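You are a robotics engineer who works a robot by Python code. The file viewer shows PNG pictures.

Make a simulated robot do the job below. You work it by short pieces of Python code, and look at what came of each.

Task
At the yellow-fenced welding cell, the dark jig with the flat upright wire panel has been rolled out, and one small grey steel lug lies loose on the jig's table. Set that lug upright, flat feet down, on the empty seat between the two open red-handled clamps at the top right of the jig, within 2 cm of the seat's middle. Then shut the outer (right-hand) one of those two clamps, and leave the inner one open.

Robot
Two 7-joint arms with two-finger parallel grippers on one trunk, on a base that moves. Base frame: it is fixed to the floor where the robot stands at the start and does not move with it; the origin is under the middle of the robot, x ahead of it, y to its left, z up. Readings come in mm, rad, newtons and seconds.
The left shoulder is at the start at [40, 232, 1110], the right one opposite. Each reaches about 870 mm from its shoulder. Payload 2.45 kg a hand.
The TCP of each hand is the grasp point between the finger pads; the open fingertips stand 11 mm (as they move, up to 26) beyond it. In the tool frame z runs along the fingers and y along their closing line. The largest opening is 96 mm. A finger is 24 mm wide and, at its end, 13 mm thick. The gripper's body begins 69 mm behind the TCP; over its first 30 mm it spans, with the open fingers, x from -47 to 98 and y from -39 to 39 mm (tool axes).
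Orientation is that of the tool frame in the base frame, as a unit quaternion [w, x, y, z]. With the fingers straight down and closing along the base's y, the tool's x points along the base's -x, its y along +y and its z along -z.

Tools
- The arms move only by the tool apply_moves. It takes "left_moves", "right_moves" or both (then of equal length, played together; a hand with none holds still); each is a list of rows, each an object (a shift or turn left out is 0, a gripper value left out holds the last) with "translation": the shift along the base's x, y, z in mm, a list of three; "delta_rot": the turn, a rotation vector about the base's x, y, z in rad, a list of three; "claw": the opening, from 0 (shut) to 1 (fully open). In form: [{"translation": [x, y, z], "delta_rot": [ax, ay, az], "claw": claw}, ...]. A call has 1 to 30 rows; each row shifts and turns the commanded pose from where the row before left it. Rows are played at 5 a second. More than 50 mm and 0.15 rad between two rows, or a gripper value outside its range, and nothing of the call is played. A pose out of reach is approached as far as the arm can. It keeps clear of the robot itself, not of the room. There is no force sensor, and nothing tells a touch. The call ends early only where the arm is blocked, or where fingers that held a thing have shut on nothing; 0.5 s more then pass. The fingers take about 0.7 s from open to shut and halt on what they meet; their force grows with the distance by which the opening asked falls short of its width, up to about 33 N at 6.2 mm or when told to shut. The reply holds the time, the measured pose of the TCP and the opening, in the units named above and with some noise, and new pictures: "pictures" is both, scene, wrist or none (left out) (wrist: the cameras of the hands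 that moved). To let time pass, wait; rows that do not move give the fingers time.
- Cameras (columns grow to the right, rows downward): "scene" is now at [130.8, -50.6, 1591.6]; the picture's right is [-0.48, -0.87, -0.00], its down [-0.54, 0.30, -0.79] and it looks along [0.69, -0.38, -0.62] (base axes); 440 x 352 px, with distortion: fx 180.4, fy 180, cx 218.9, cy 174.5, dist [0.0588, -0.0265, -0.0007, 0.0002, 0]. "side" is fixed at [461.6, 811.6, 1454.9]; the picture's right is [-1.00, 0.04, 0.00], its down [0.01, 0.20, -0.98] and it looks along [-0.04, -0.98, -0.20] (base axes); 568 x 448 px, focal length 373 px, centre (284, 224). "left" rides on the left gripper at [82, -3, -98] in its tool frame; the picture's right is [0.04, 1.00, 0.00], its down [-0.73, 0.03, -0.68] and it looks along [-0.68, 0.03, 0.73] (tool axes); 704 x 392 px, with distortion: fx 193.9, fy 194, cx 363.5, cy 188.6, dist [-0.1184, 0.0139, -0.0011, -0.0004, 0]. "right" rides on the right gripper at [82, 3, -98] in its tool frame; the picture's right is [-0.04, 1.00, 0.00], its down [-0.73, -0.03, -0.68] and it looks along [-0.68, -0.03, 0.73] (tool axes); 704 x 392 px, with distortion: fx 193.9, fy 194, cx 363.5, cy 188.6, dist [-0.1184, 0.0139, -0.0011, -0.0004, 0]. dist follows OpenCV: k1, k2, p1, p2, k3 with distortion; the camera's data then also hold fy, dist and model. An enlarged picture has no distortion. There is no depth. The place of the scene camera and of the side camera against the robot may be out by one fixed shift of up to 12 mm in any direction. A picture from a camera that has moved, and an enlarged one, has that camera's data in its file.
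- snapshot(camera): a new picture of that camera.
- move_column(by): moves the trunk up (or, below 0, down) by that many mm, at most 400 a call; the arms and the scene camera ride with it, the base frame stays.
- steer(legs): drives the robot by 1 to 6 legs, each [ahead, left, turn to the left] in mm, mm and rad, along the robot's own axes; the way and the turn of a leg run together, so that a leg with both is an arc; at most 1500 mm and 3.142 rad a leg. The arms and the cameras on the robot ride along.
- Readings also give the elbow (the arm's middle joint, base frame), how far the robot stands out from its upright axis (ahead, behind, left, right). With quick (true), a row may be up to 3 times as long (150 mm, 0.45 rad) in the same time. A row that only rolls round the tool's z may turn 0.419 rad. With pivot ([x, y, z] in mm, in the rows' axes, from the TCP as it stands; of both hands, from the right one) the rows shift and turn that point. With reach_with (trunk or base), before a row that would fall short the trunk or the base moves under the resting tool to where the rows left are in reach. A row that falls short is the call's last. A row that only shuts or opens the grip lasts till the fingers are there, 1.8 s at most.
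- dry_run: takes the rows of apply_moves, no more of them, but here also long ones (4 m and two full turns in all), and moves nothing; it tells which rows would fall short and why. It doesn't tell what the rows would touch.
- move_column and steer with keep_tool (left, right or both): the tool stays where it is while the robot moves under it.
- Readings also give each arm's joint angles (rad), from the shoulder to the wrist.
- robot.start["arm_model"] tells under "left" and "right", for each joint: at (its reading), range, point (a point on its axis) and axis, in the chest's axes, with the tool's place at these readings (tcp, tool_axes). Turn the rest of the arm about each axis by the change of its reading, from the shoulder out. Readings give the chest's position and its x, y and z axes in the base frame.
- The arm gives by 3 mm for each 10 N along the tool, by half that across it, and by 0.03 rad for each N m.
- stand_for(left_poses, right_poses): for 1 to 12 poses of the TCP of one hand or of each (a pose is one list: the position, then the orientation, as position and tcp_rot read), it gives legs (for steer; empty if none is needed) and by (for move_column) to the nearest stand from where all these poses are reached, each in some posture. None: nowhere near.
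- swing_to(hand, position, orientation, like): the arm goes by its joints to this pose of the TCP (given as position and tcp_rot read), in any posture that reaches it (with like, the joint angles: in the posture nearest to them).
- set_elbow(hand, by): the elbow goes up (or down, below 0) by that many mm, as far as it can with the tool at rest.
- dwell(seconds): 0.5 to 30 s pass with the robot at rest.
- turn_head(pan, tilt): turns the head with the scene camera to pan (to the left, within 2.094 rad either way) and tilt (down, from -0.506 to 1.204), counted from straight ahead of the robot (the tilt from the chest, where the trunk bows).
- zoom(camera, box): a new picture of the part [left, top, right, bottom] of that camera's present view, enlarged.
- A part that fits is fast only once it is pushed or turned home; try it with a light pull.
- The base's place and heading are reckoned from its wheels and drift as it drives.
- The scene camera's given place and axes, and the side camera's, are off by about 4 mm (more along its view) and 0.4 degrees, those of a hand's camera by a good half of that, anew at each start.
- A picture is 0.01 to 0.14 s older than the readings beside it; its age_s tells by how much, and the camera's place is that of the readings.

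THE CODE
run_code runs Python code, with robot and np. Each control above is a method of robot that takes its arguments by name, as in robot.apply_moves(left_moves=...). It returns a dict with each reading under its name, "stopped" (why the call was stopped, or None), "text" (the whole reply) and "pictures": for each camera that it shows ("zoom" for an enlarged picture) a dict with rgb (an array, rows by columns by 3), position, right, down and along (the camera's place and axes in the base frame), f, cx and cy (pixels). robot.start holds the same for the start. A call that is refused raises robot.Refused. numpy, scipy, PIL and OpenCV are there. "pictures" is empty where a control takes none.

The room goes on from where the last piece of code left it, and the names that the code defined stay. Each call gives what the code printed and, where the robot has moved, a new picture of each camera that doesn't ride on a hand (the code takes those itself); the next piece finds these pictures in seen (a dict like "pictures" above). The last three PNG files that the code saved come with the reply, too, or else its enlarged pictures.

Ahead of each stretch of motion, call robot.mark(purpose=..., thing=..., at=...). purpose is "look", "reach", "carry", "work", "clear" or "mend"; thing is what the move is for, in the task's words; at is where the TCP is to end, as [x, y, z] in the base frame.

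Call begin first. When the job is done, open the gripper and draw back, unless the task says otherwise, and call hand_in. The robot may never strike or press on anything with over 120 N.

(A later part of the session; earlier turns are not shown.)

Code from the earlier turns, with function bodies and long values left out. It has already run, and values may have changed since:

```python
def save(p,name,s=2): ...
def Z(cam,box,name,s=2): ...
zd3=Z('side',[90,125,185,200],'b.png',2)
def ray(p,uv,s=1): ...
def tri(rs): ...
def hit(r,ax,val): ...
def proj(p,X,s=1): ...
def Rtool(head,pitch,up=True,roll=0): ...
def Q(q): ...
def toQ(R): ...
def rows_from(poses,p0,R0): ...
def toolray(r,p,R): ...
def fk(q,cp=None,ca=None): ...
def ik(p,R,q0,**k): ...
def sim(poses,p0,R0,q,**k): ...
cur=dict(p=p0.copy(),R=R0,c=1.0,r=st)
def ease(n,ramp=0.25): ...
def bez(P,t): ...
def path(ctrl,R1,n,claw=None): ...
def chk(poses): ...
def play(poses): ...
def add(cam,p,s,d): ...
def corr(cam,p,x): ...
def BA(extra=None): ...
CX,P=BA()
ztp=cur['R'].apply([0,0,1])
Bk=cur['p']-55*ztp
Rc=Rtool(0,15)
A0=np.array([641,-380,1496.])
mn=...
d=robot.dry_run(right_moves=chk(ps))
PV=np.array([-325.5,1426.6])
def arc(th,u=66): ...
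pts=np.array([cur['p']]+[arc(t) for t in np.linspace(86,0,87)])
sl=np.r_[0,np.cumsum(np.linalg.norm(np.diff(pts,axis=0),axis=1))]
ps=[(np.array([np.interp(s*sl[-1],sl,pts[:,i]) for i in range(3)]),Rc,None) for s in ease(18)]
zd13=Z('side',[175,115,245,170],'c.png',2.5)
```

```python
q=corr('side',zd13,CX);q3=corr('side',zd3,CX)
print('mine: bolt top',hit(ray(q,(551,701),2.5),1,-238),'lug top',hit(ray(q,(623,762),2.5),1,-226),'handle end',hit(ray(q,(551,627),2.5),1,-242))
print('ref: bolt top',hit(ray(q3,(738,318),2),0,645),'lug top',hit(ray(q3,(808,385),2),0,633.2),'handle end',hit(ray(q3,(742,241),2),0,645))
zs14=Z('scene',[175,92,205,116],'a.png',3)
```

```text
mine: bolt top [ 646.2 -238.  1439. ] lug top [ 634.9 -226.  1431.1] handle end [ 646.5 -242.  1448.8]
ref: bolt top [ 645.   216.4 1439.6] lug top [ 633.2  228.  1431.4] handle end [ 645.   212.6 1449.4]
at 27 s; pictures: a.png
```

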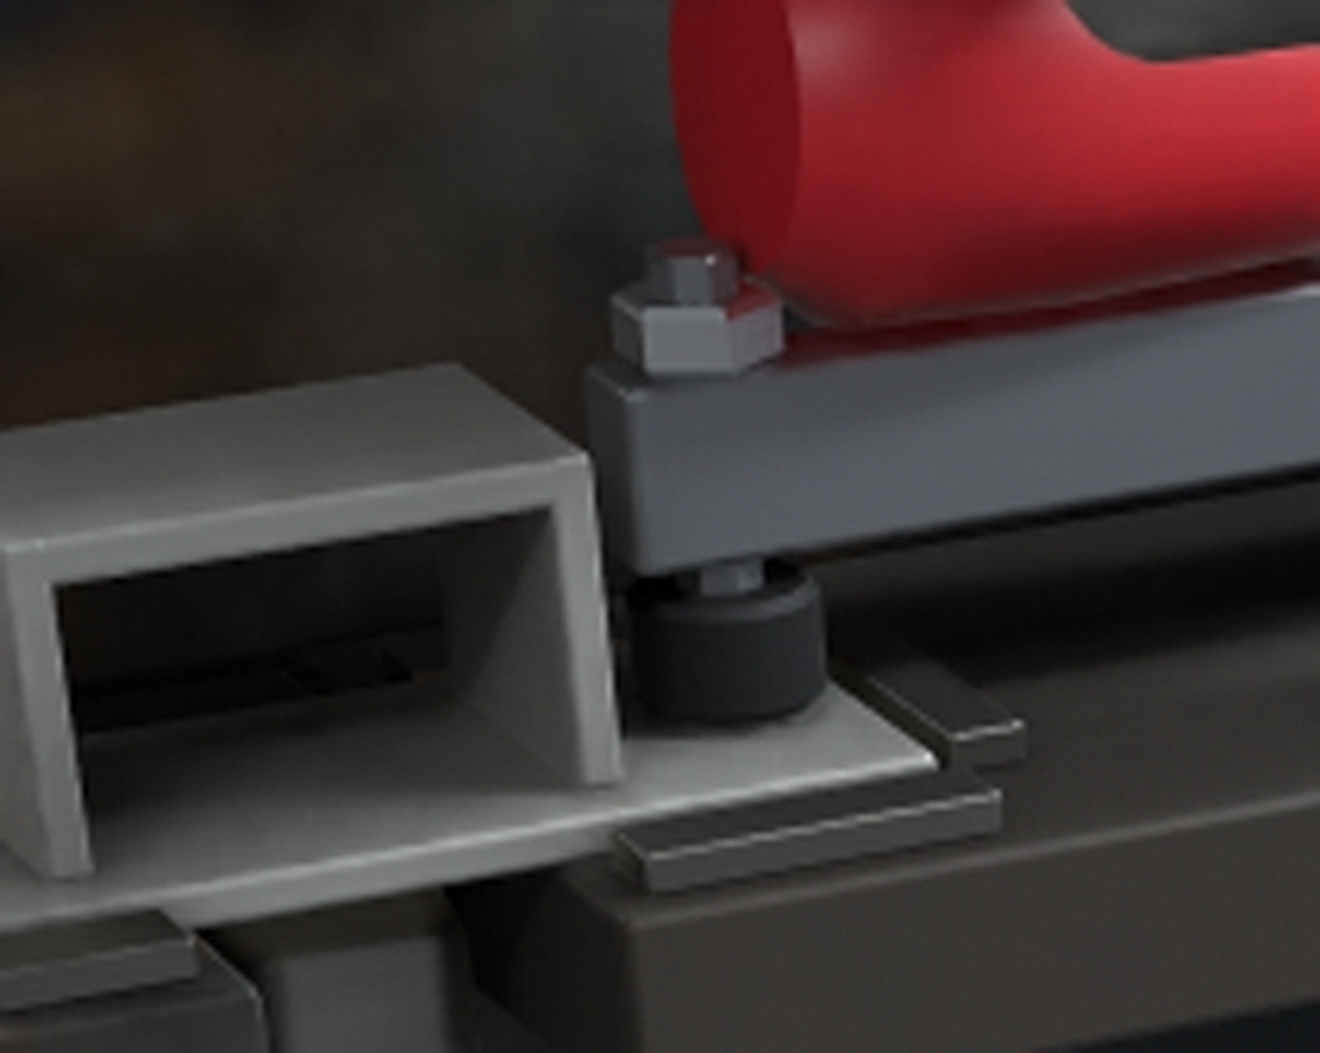

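```python
En=np.array([520,-290,1505.])
ps=path([cur['p']+[-10,0,35],En],Rc,9)
ps=[(p_,R_,float(np.clip((i-1)/5,0,1))) for i,(p_,R_,_) in enumerate(ps)]
robot.mark(purpose='clear',thing='outer red-handled clamp',at=En.tolist())
r9=play(ps)
zs15=Z('scene',[100,50,250,130],'a.png',3)
zr15=Z('right',[150,60,480,220],'b.png',2)
zd15=Z('side',[175,115,245,170],'c.png',2.5)
```

```text
n 9 max step 24.68682019691007 0.0
time_s: 29.4
left_position: [383.7, -15.3, 997.9]
left_tcp_rot: [0.0, 0.0, 1.0, -0.001]
left_width: 95.9
left_joint angles: [1.515, 0.204, -1.121, 1.92, 1.566, -2.014, 1.681]
left_elbow: [381.2, 274.4, 1071.7]
right_position: [516.7, -290.9, 1503.4]
right_tcp_rot: [-0.002, 0.795, 0.001, 0.607]
right_width: 95.8
right_joint angles: [2.386, 0.757, -1.089, 1.478, -1.988, 1.58, 0.616]
right_elbow: [228.1, -447.6, 1298.1]
right joints allow a turn about the tool's z of: [2.793, -3.665]
trunk travel left (down, up): [-279.0, 288.0]
robot x, y, heading: [-0.3, -1.1, 0.002]
stands out: [531.0, 276.0, 342.0, 531.0]
chest position: [24.9, -2.4, 1111.1]
chest axes: [[0.9951, 0.0002, -0.0989], [0.0, 1.0, 0.0019], [0.0989, -0.0019, 0.9951]]
head pan, tilt: [-0.506, 0.663]
stopped None err [-3.3 -0.9 -1.6] [0.1 0.3 0.2]
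at 29 s; pictures: scene, side, a.png, b.png, c.png
```

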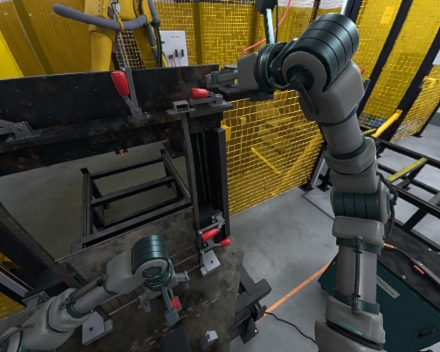

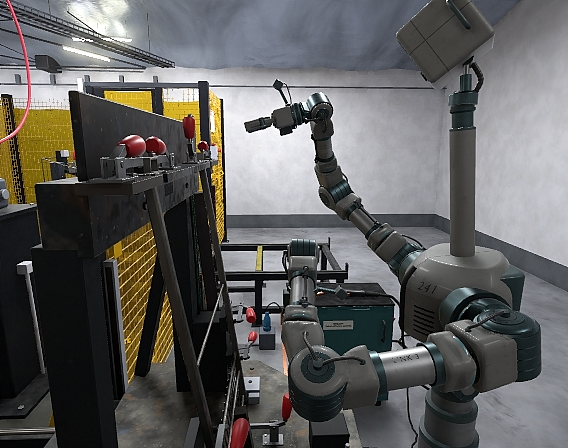

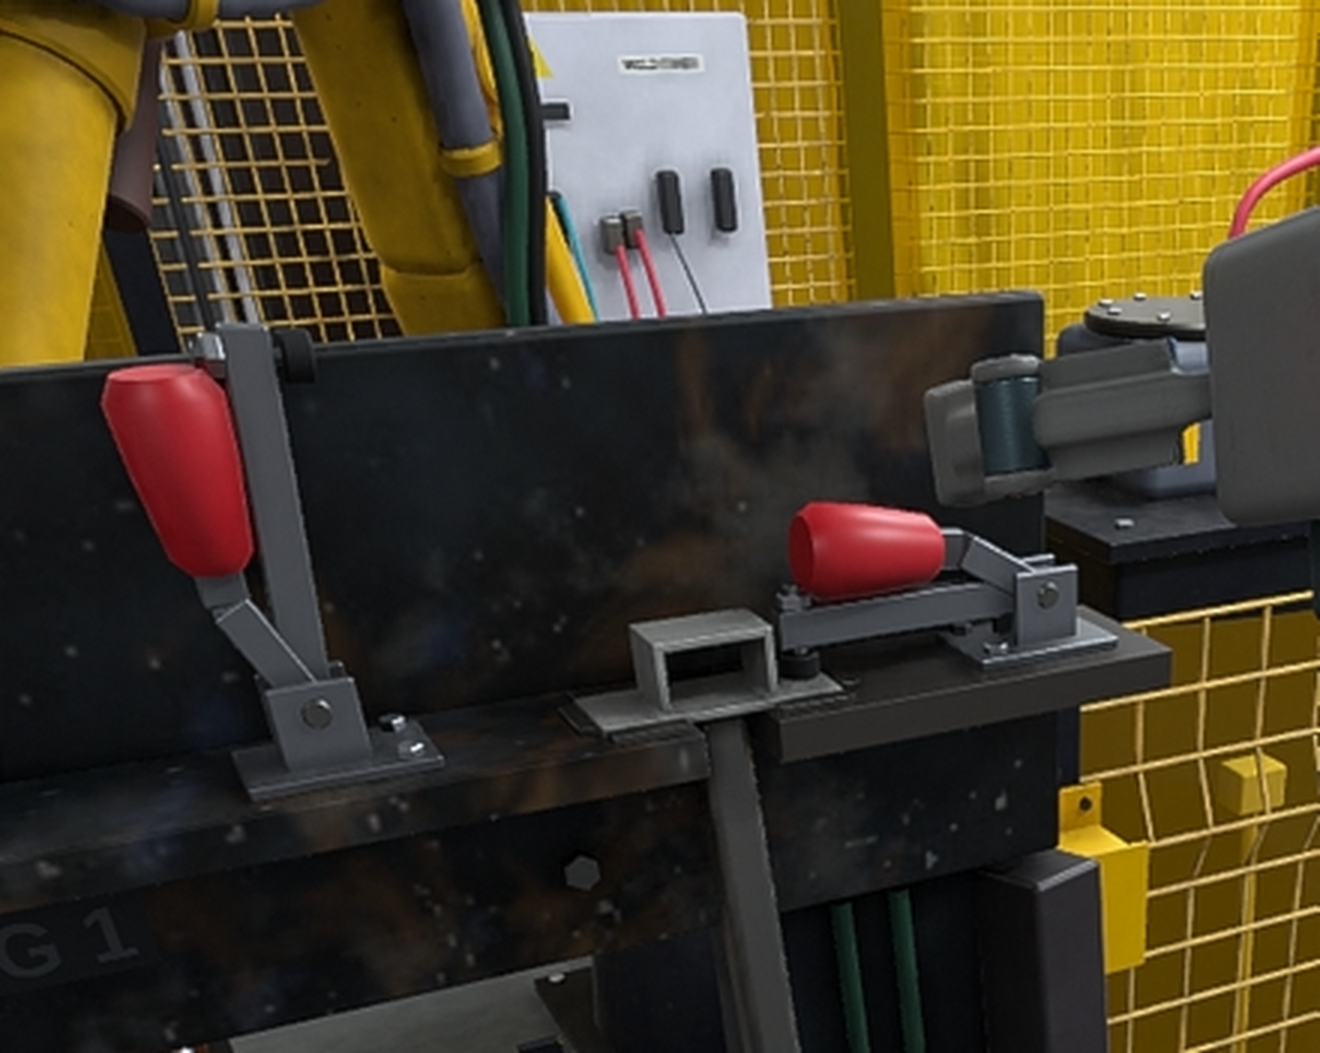

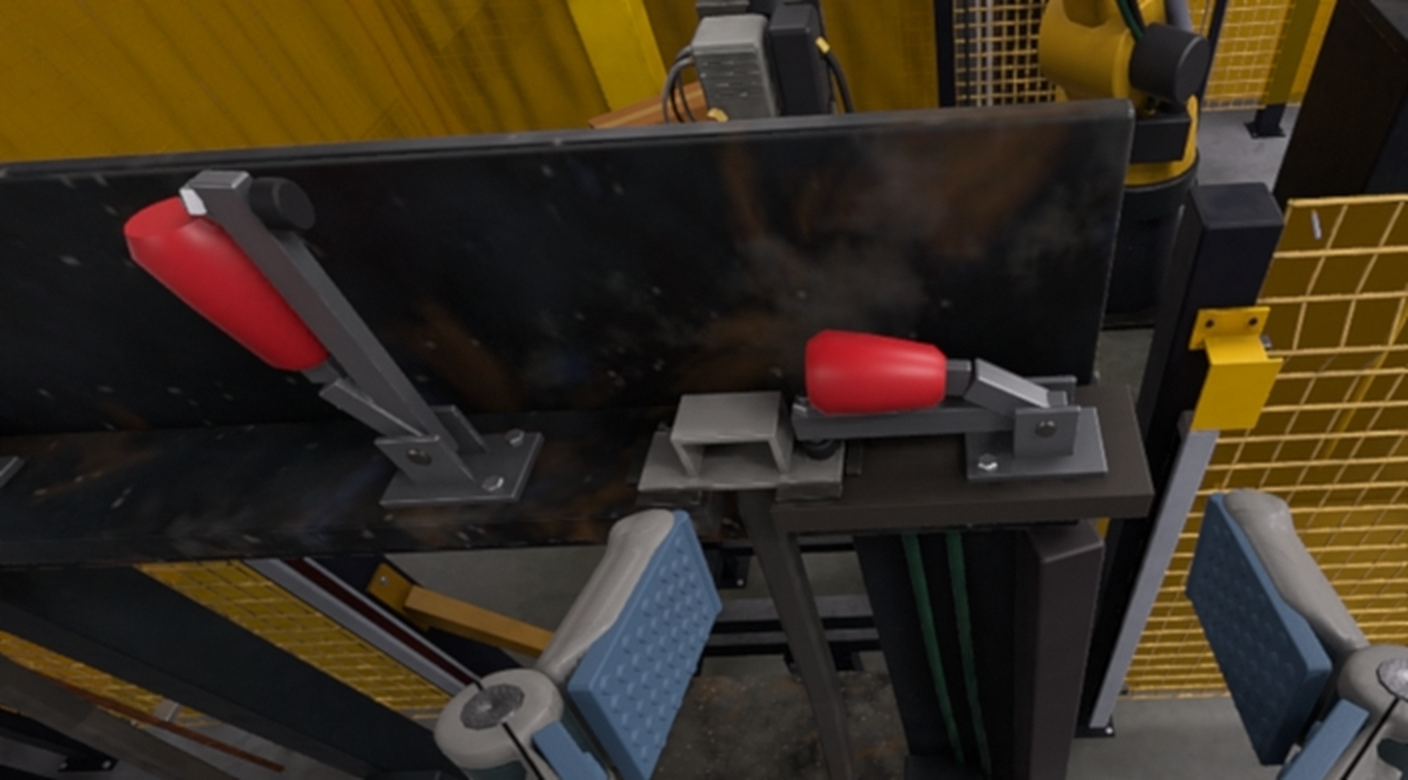

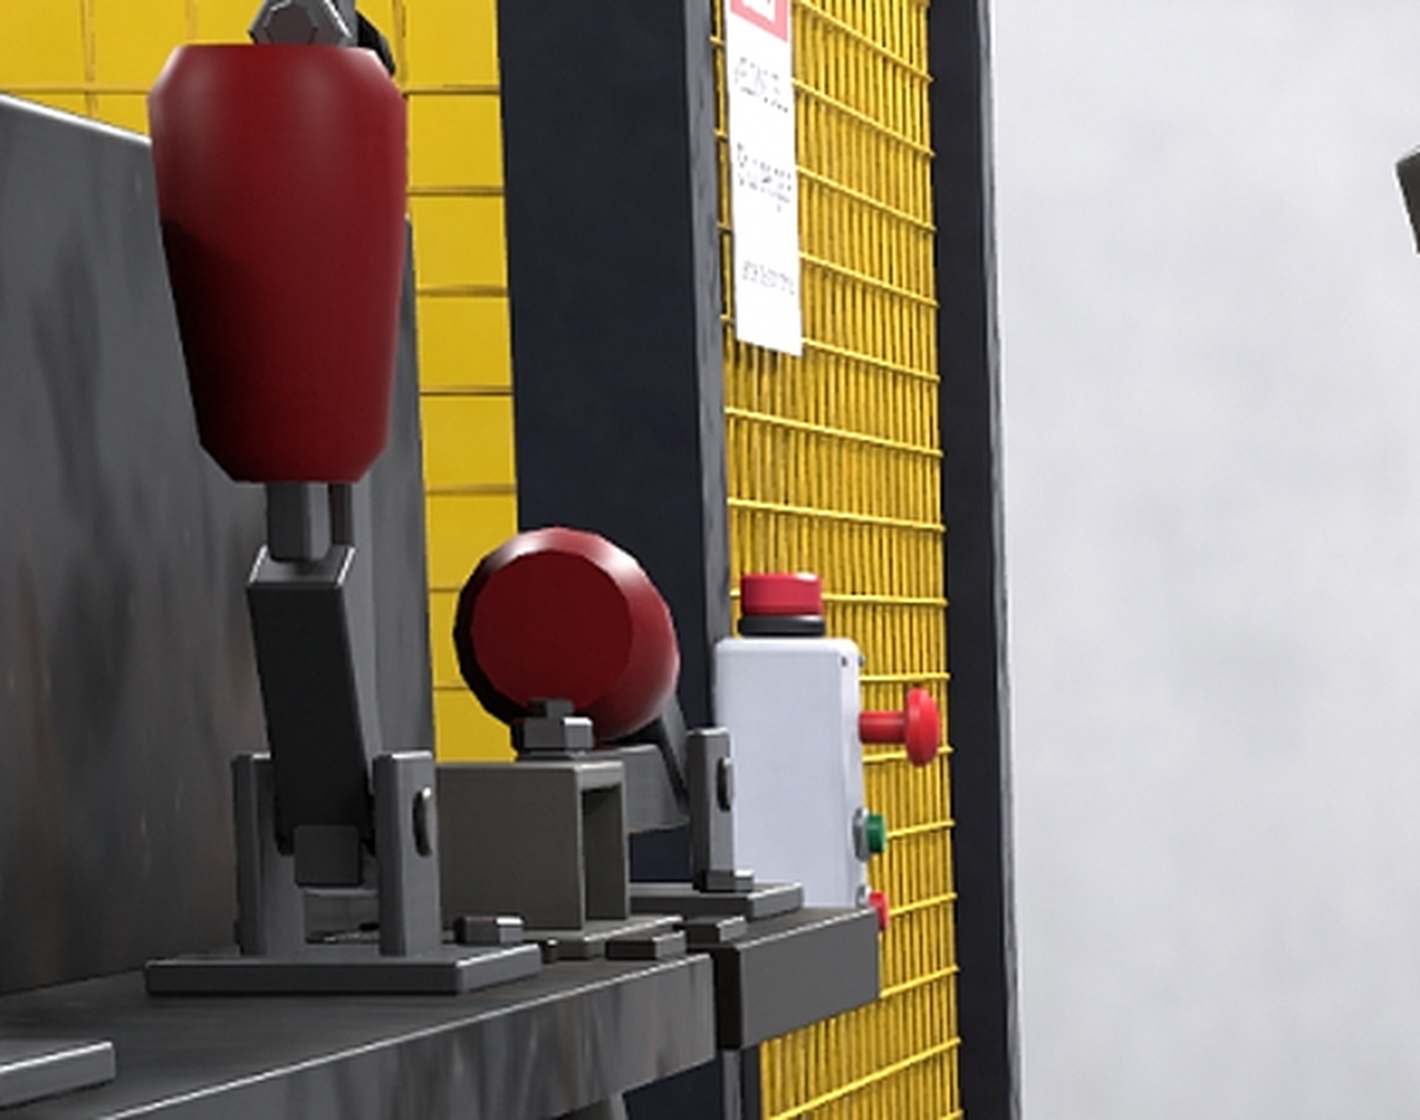

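Request:
hand_in()

```text
Handed in.
```

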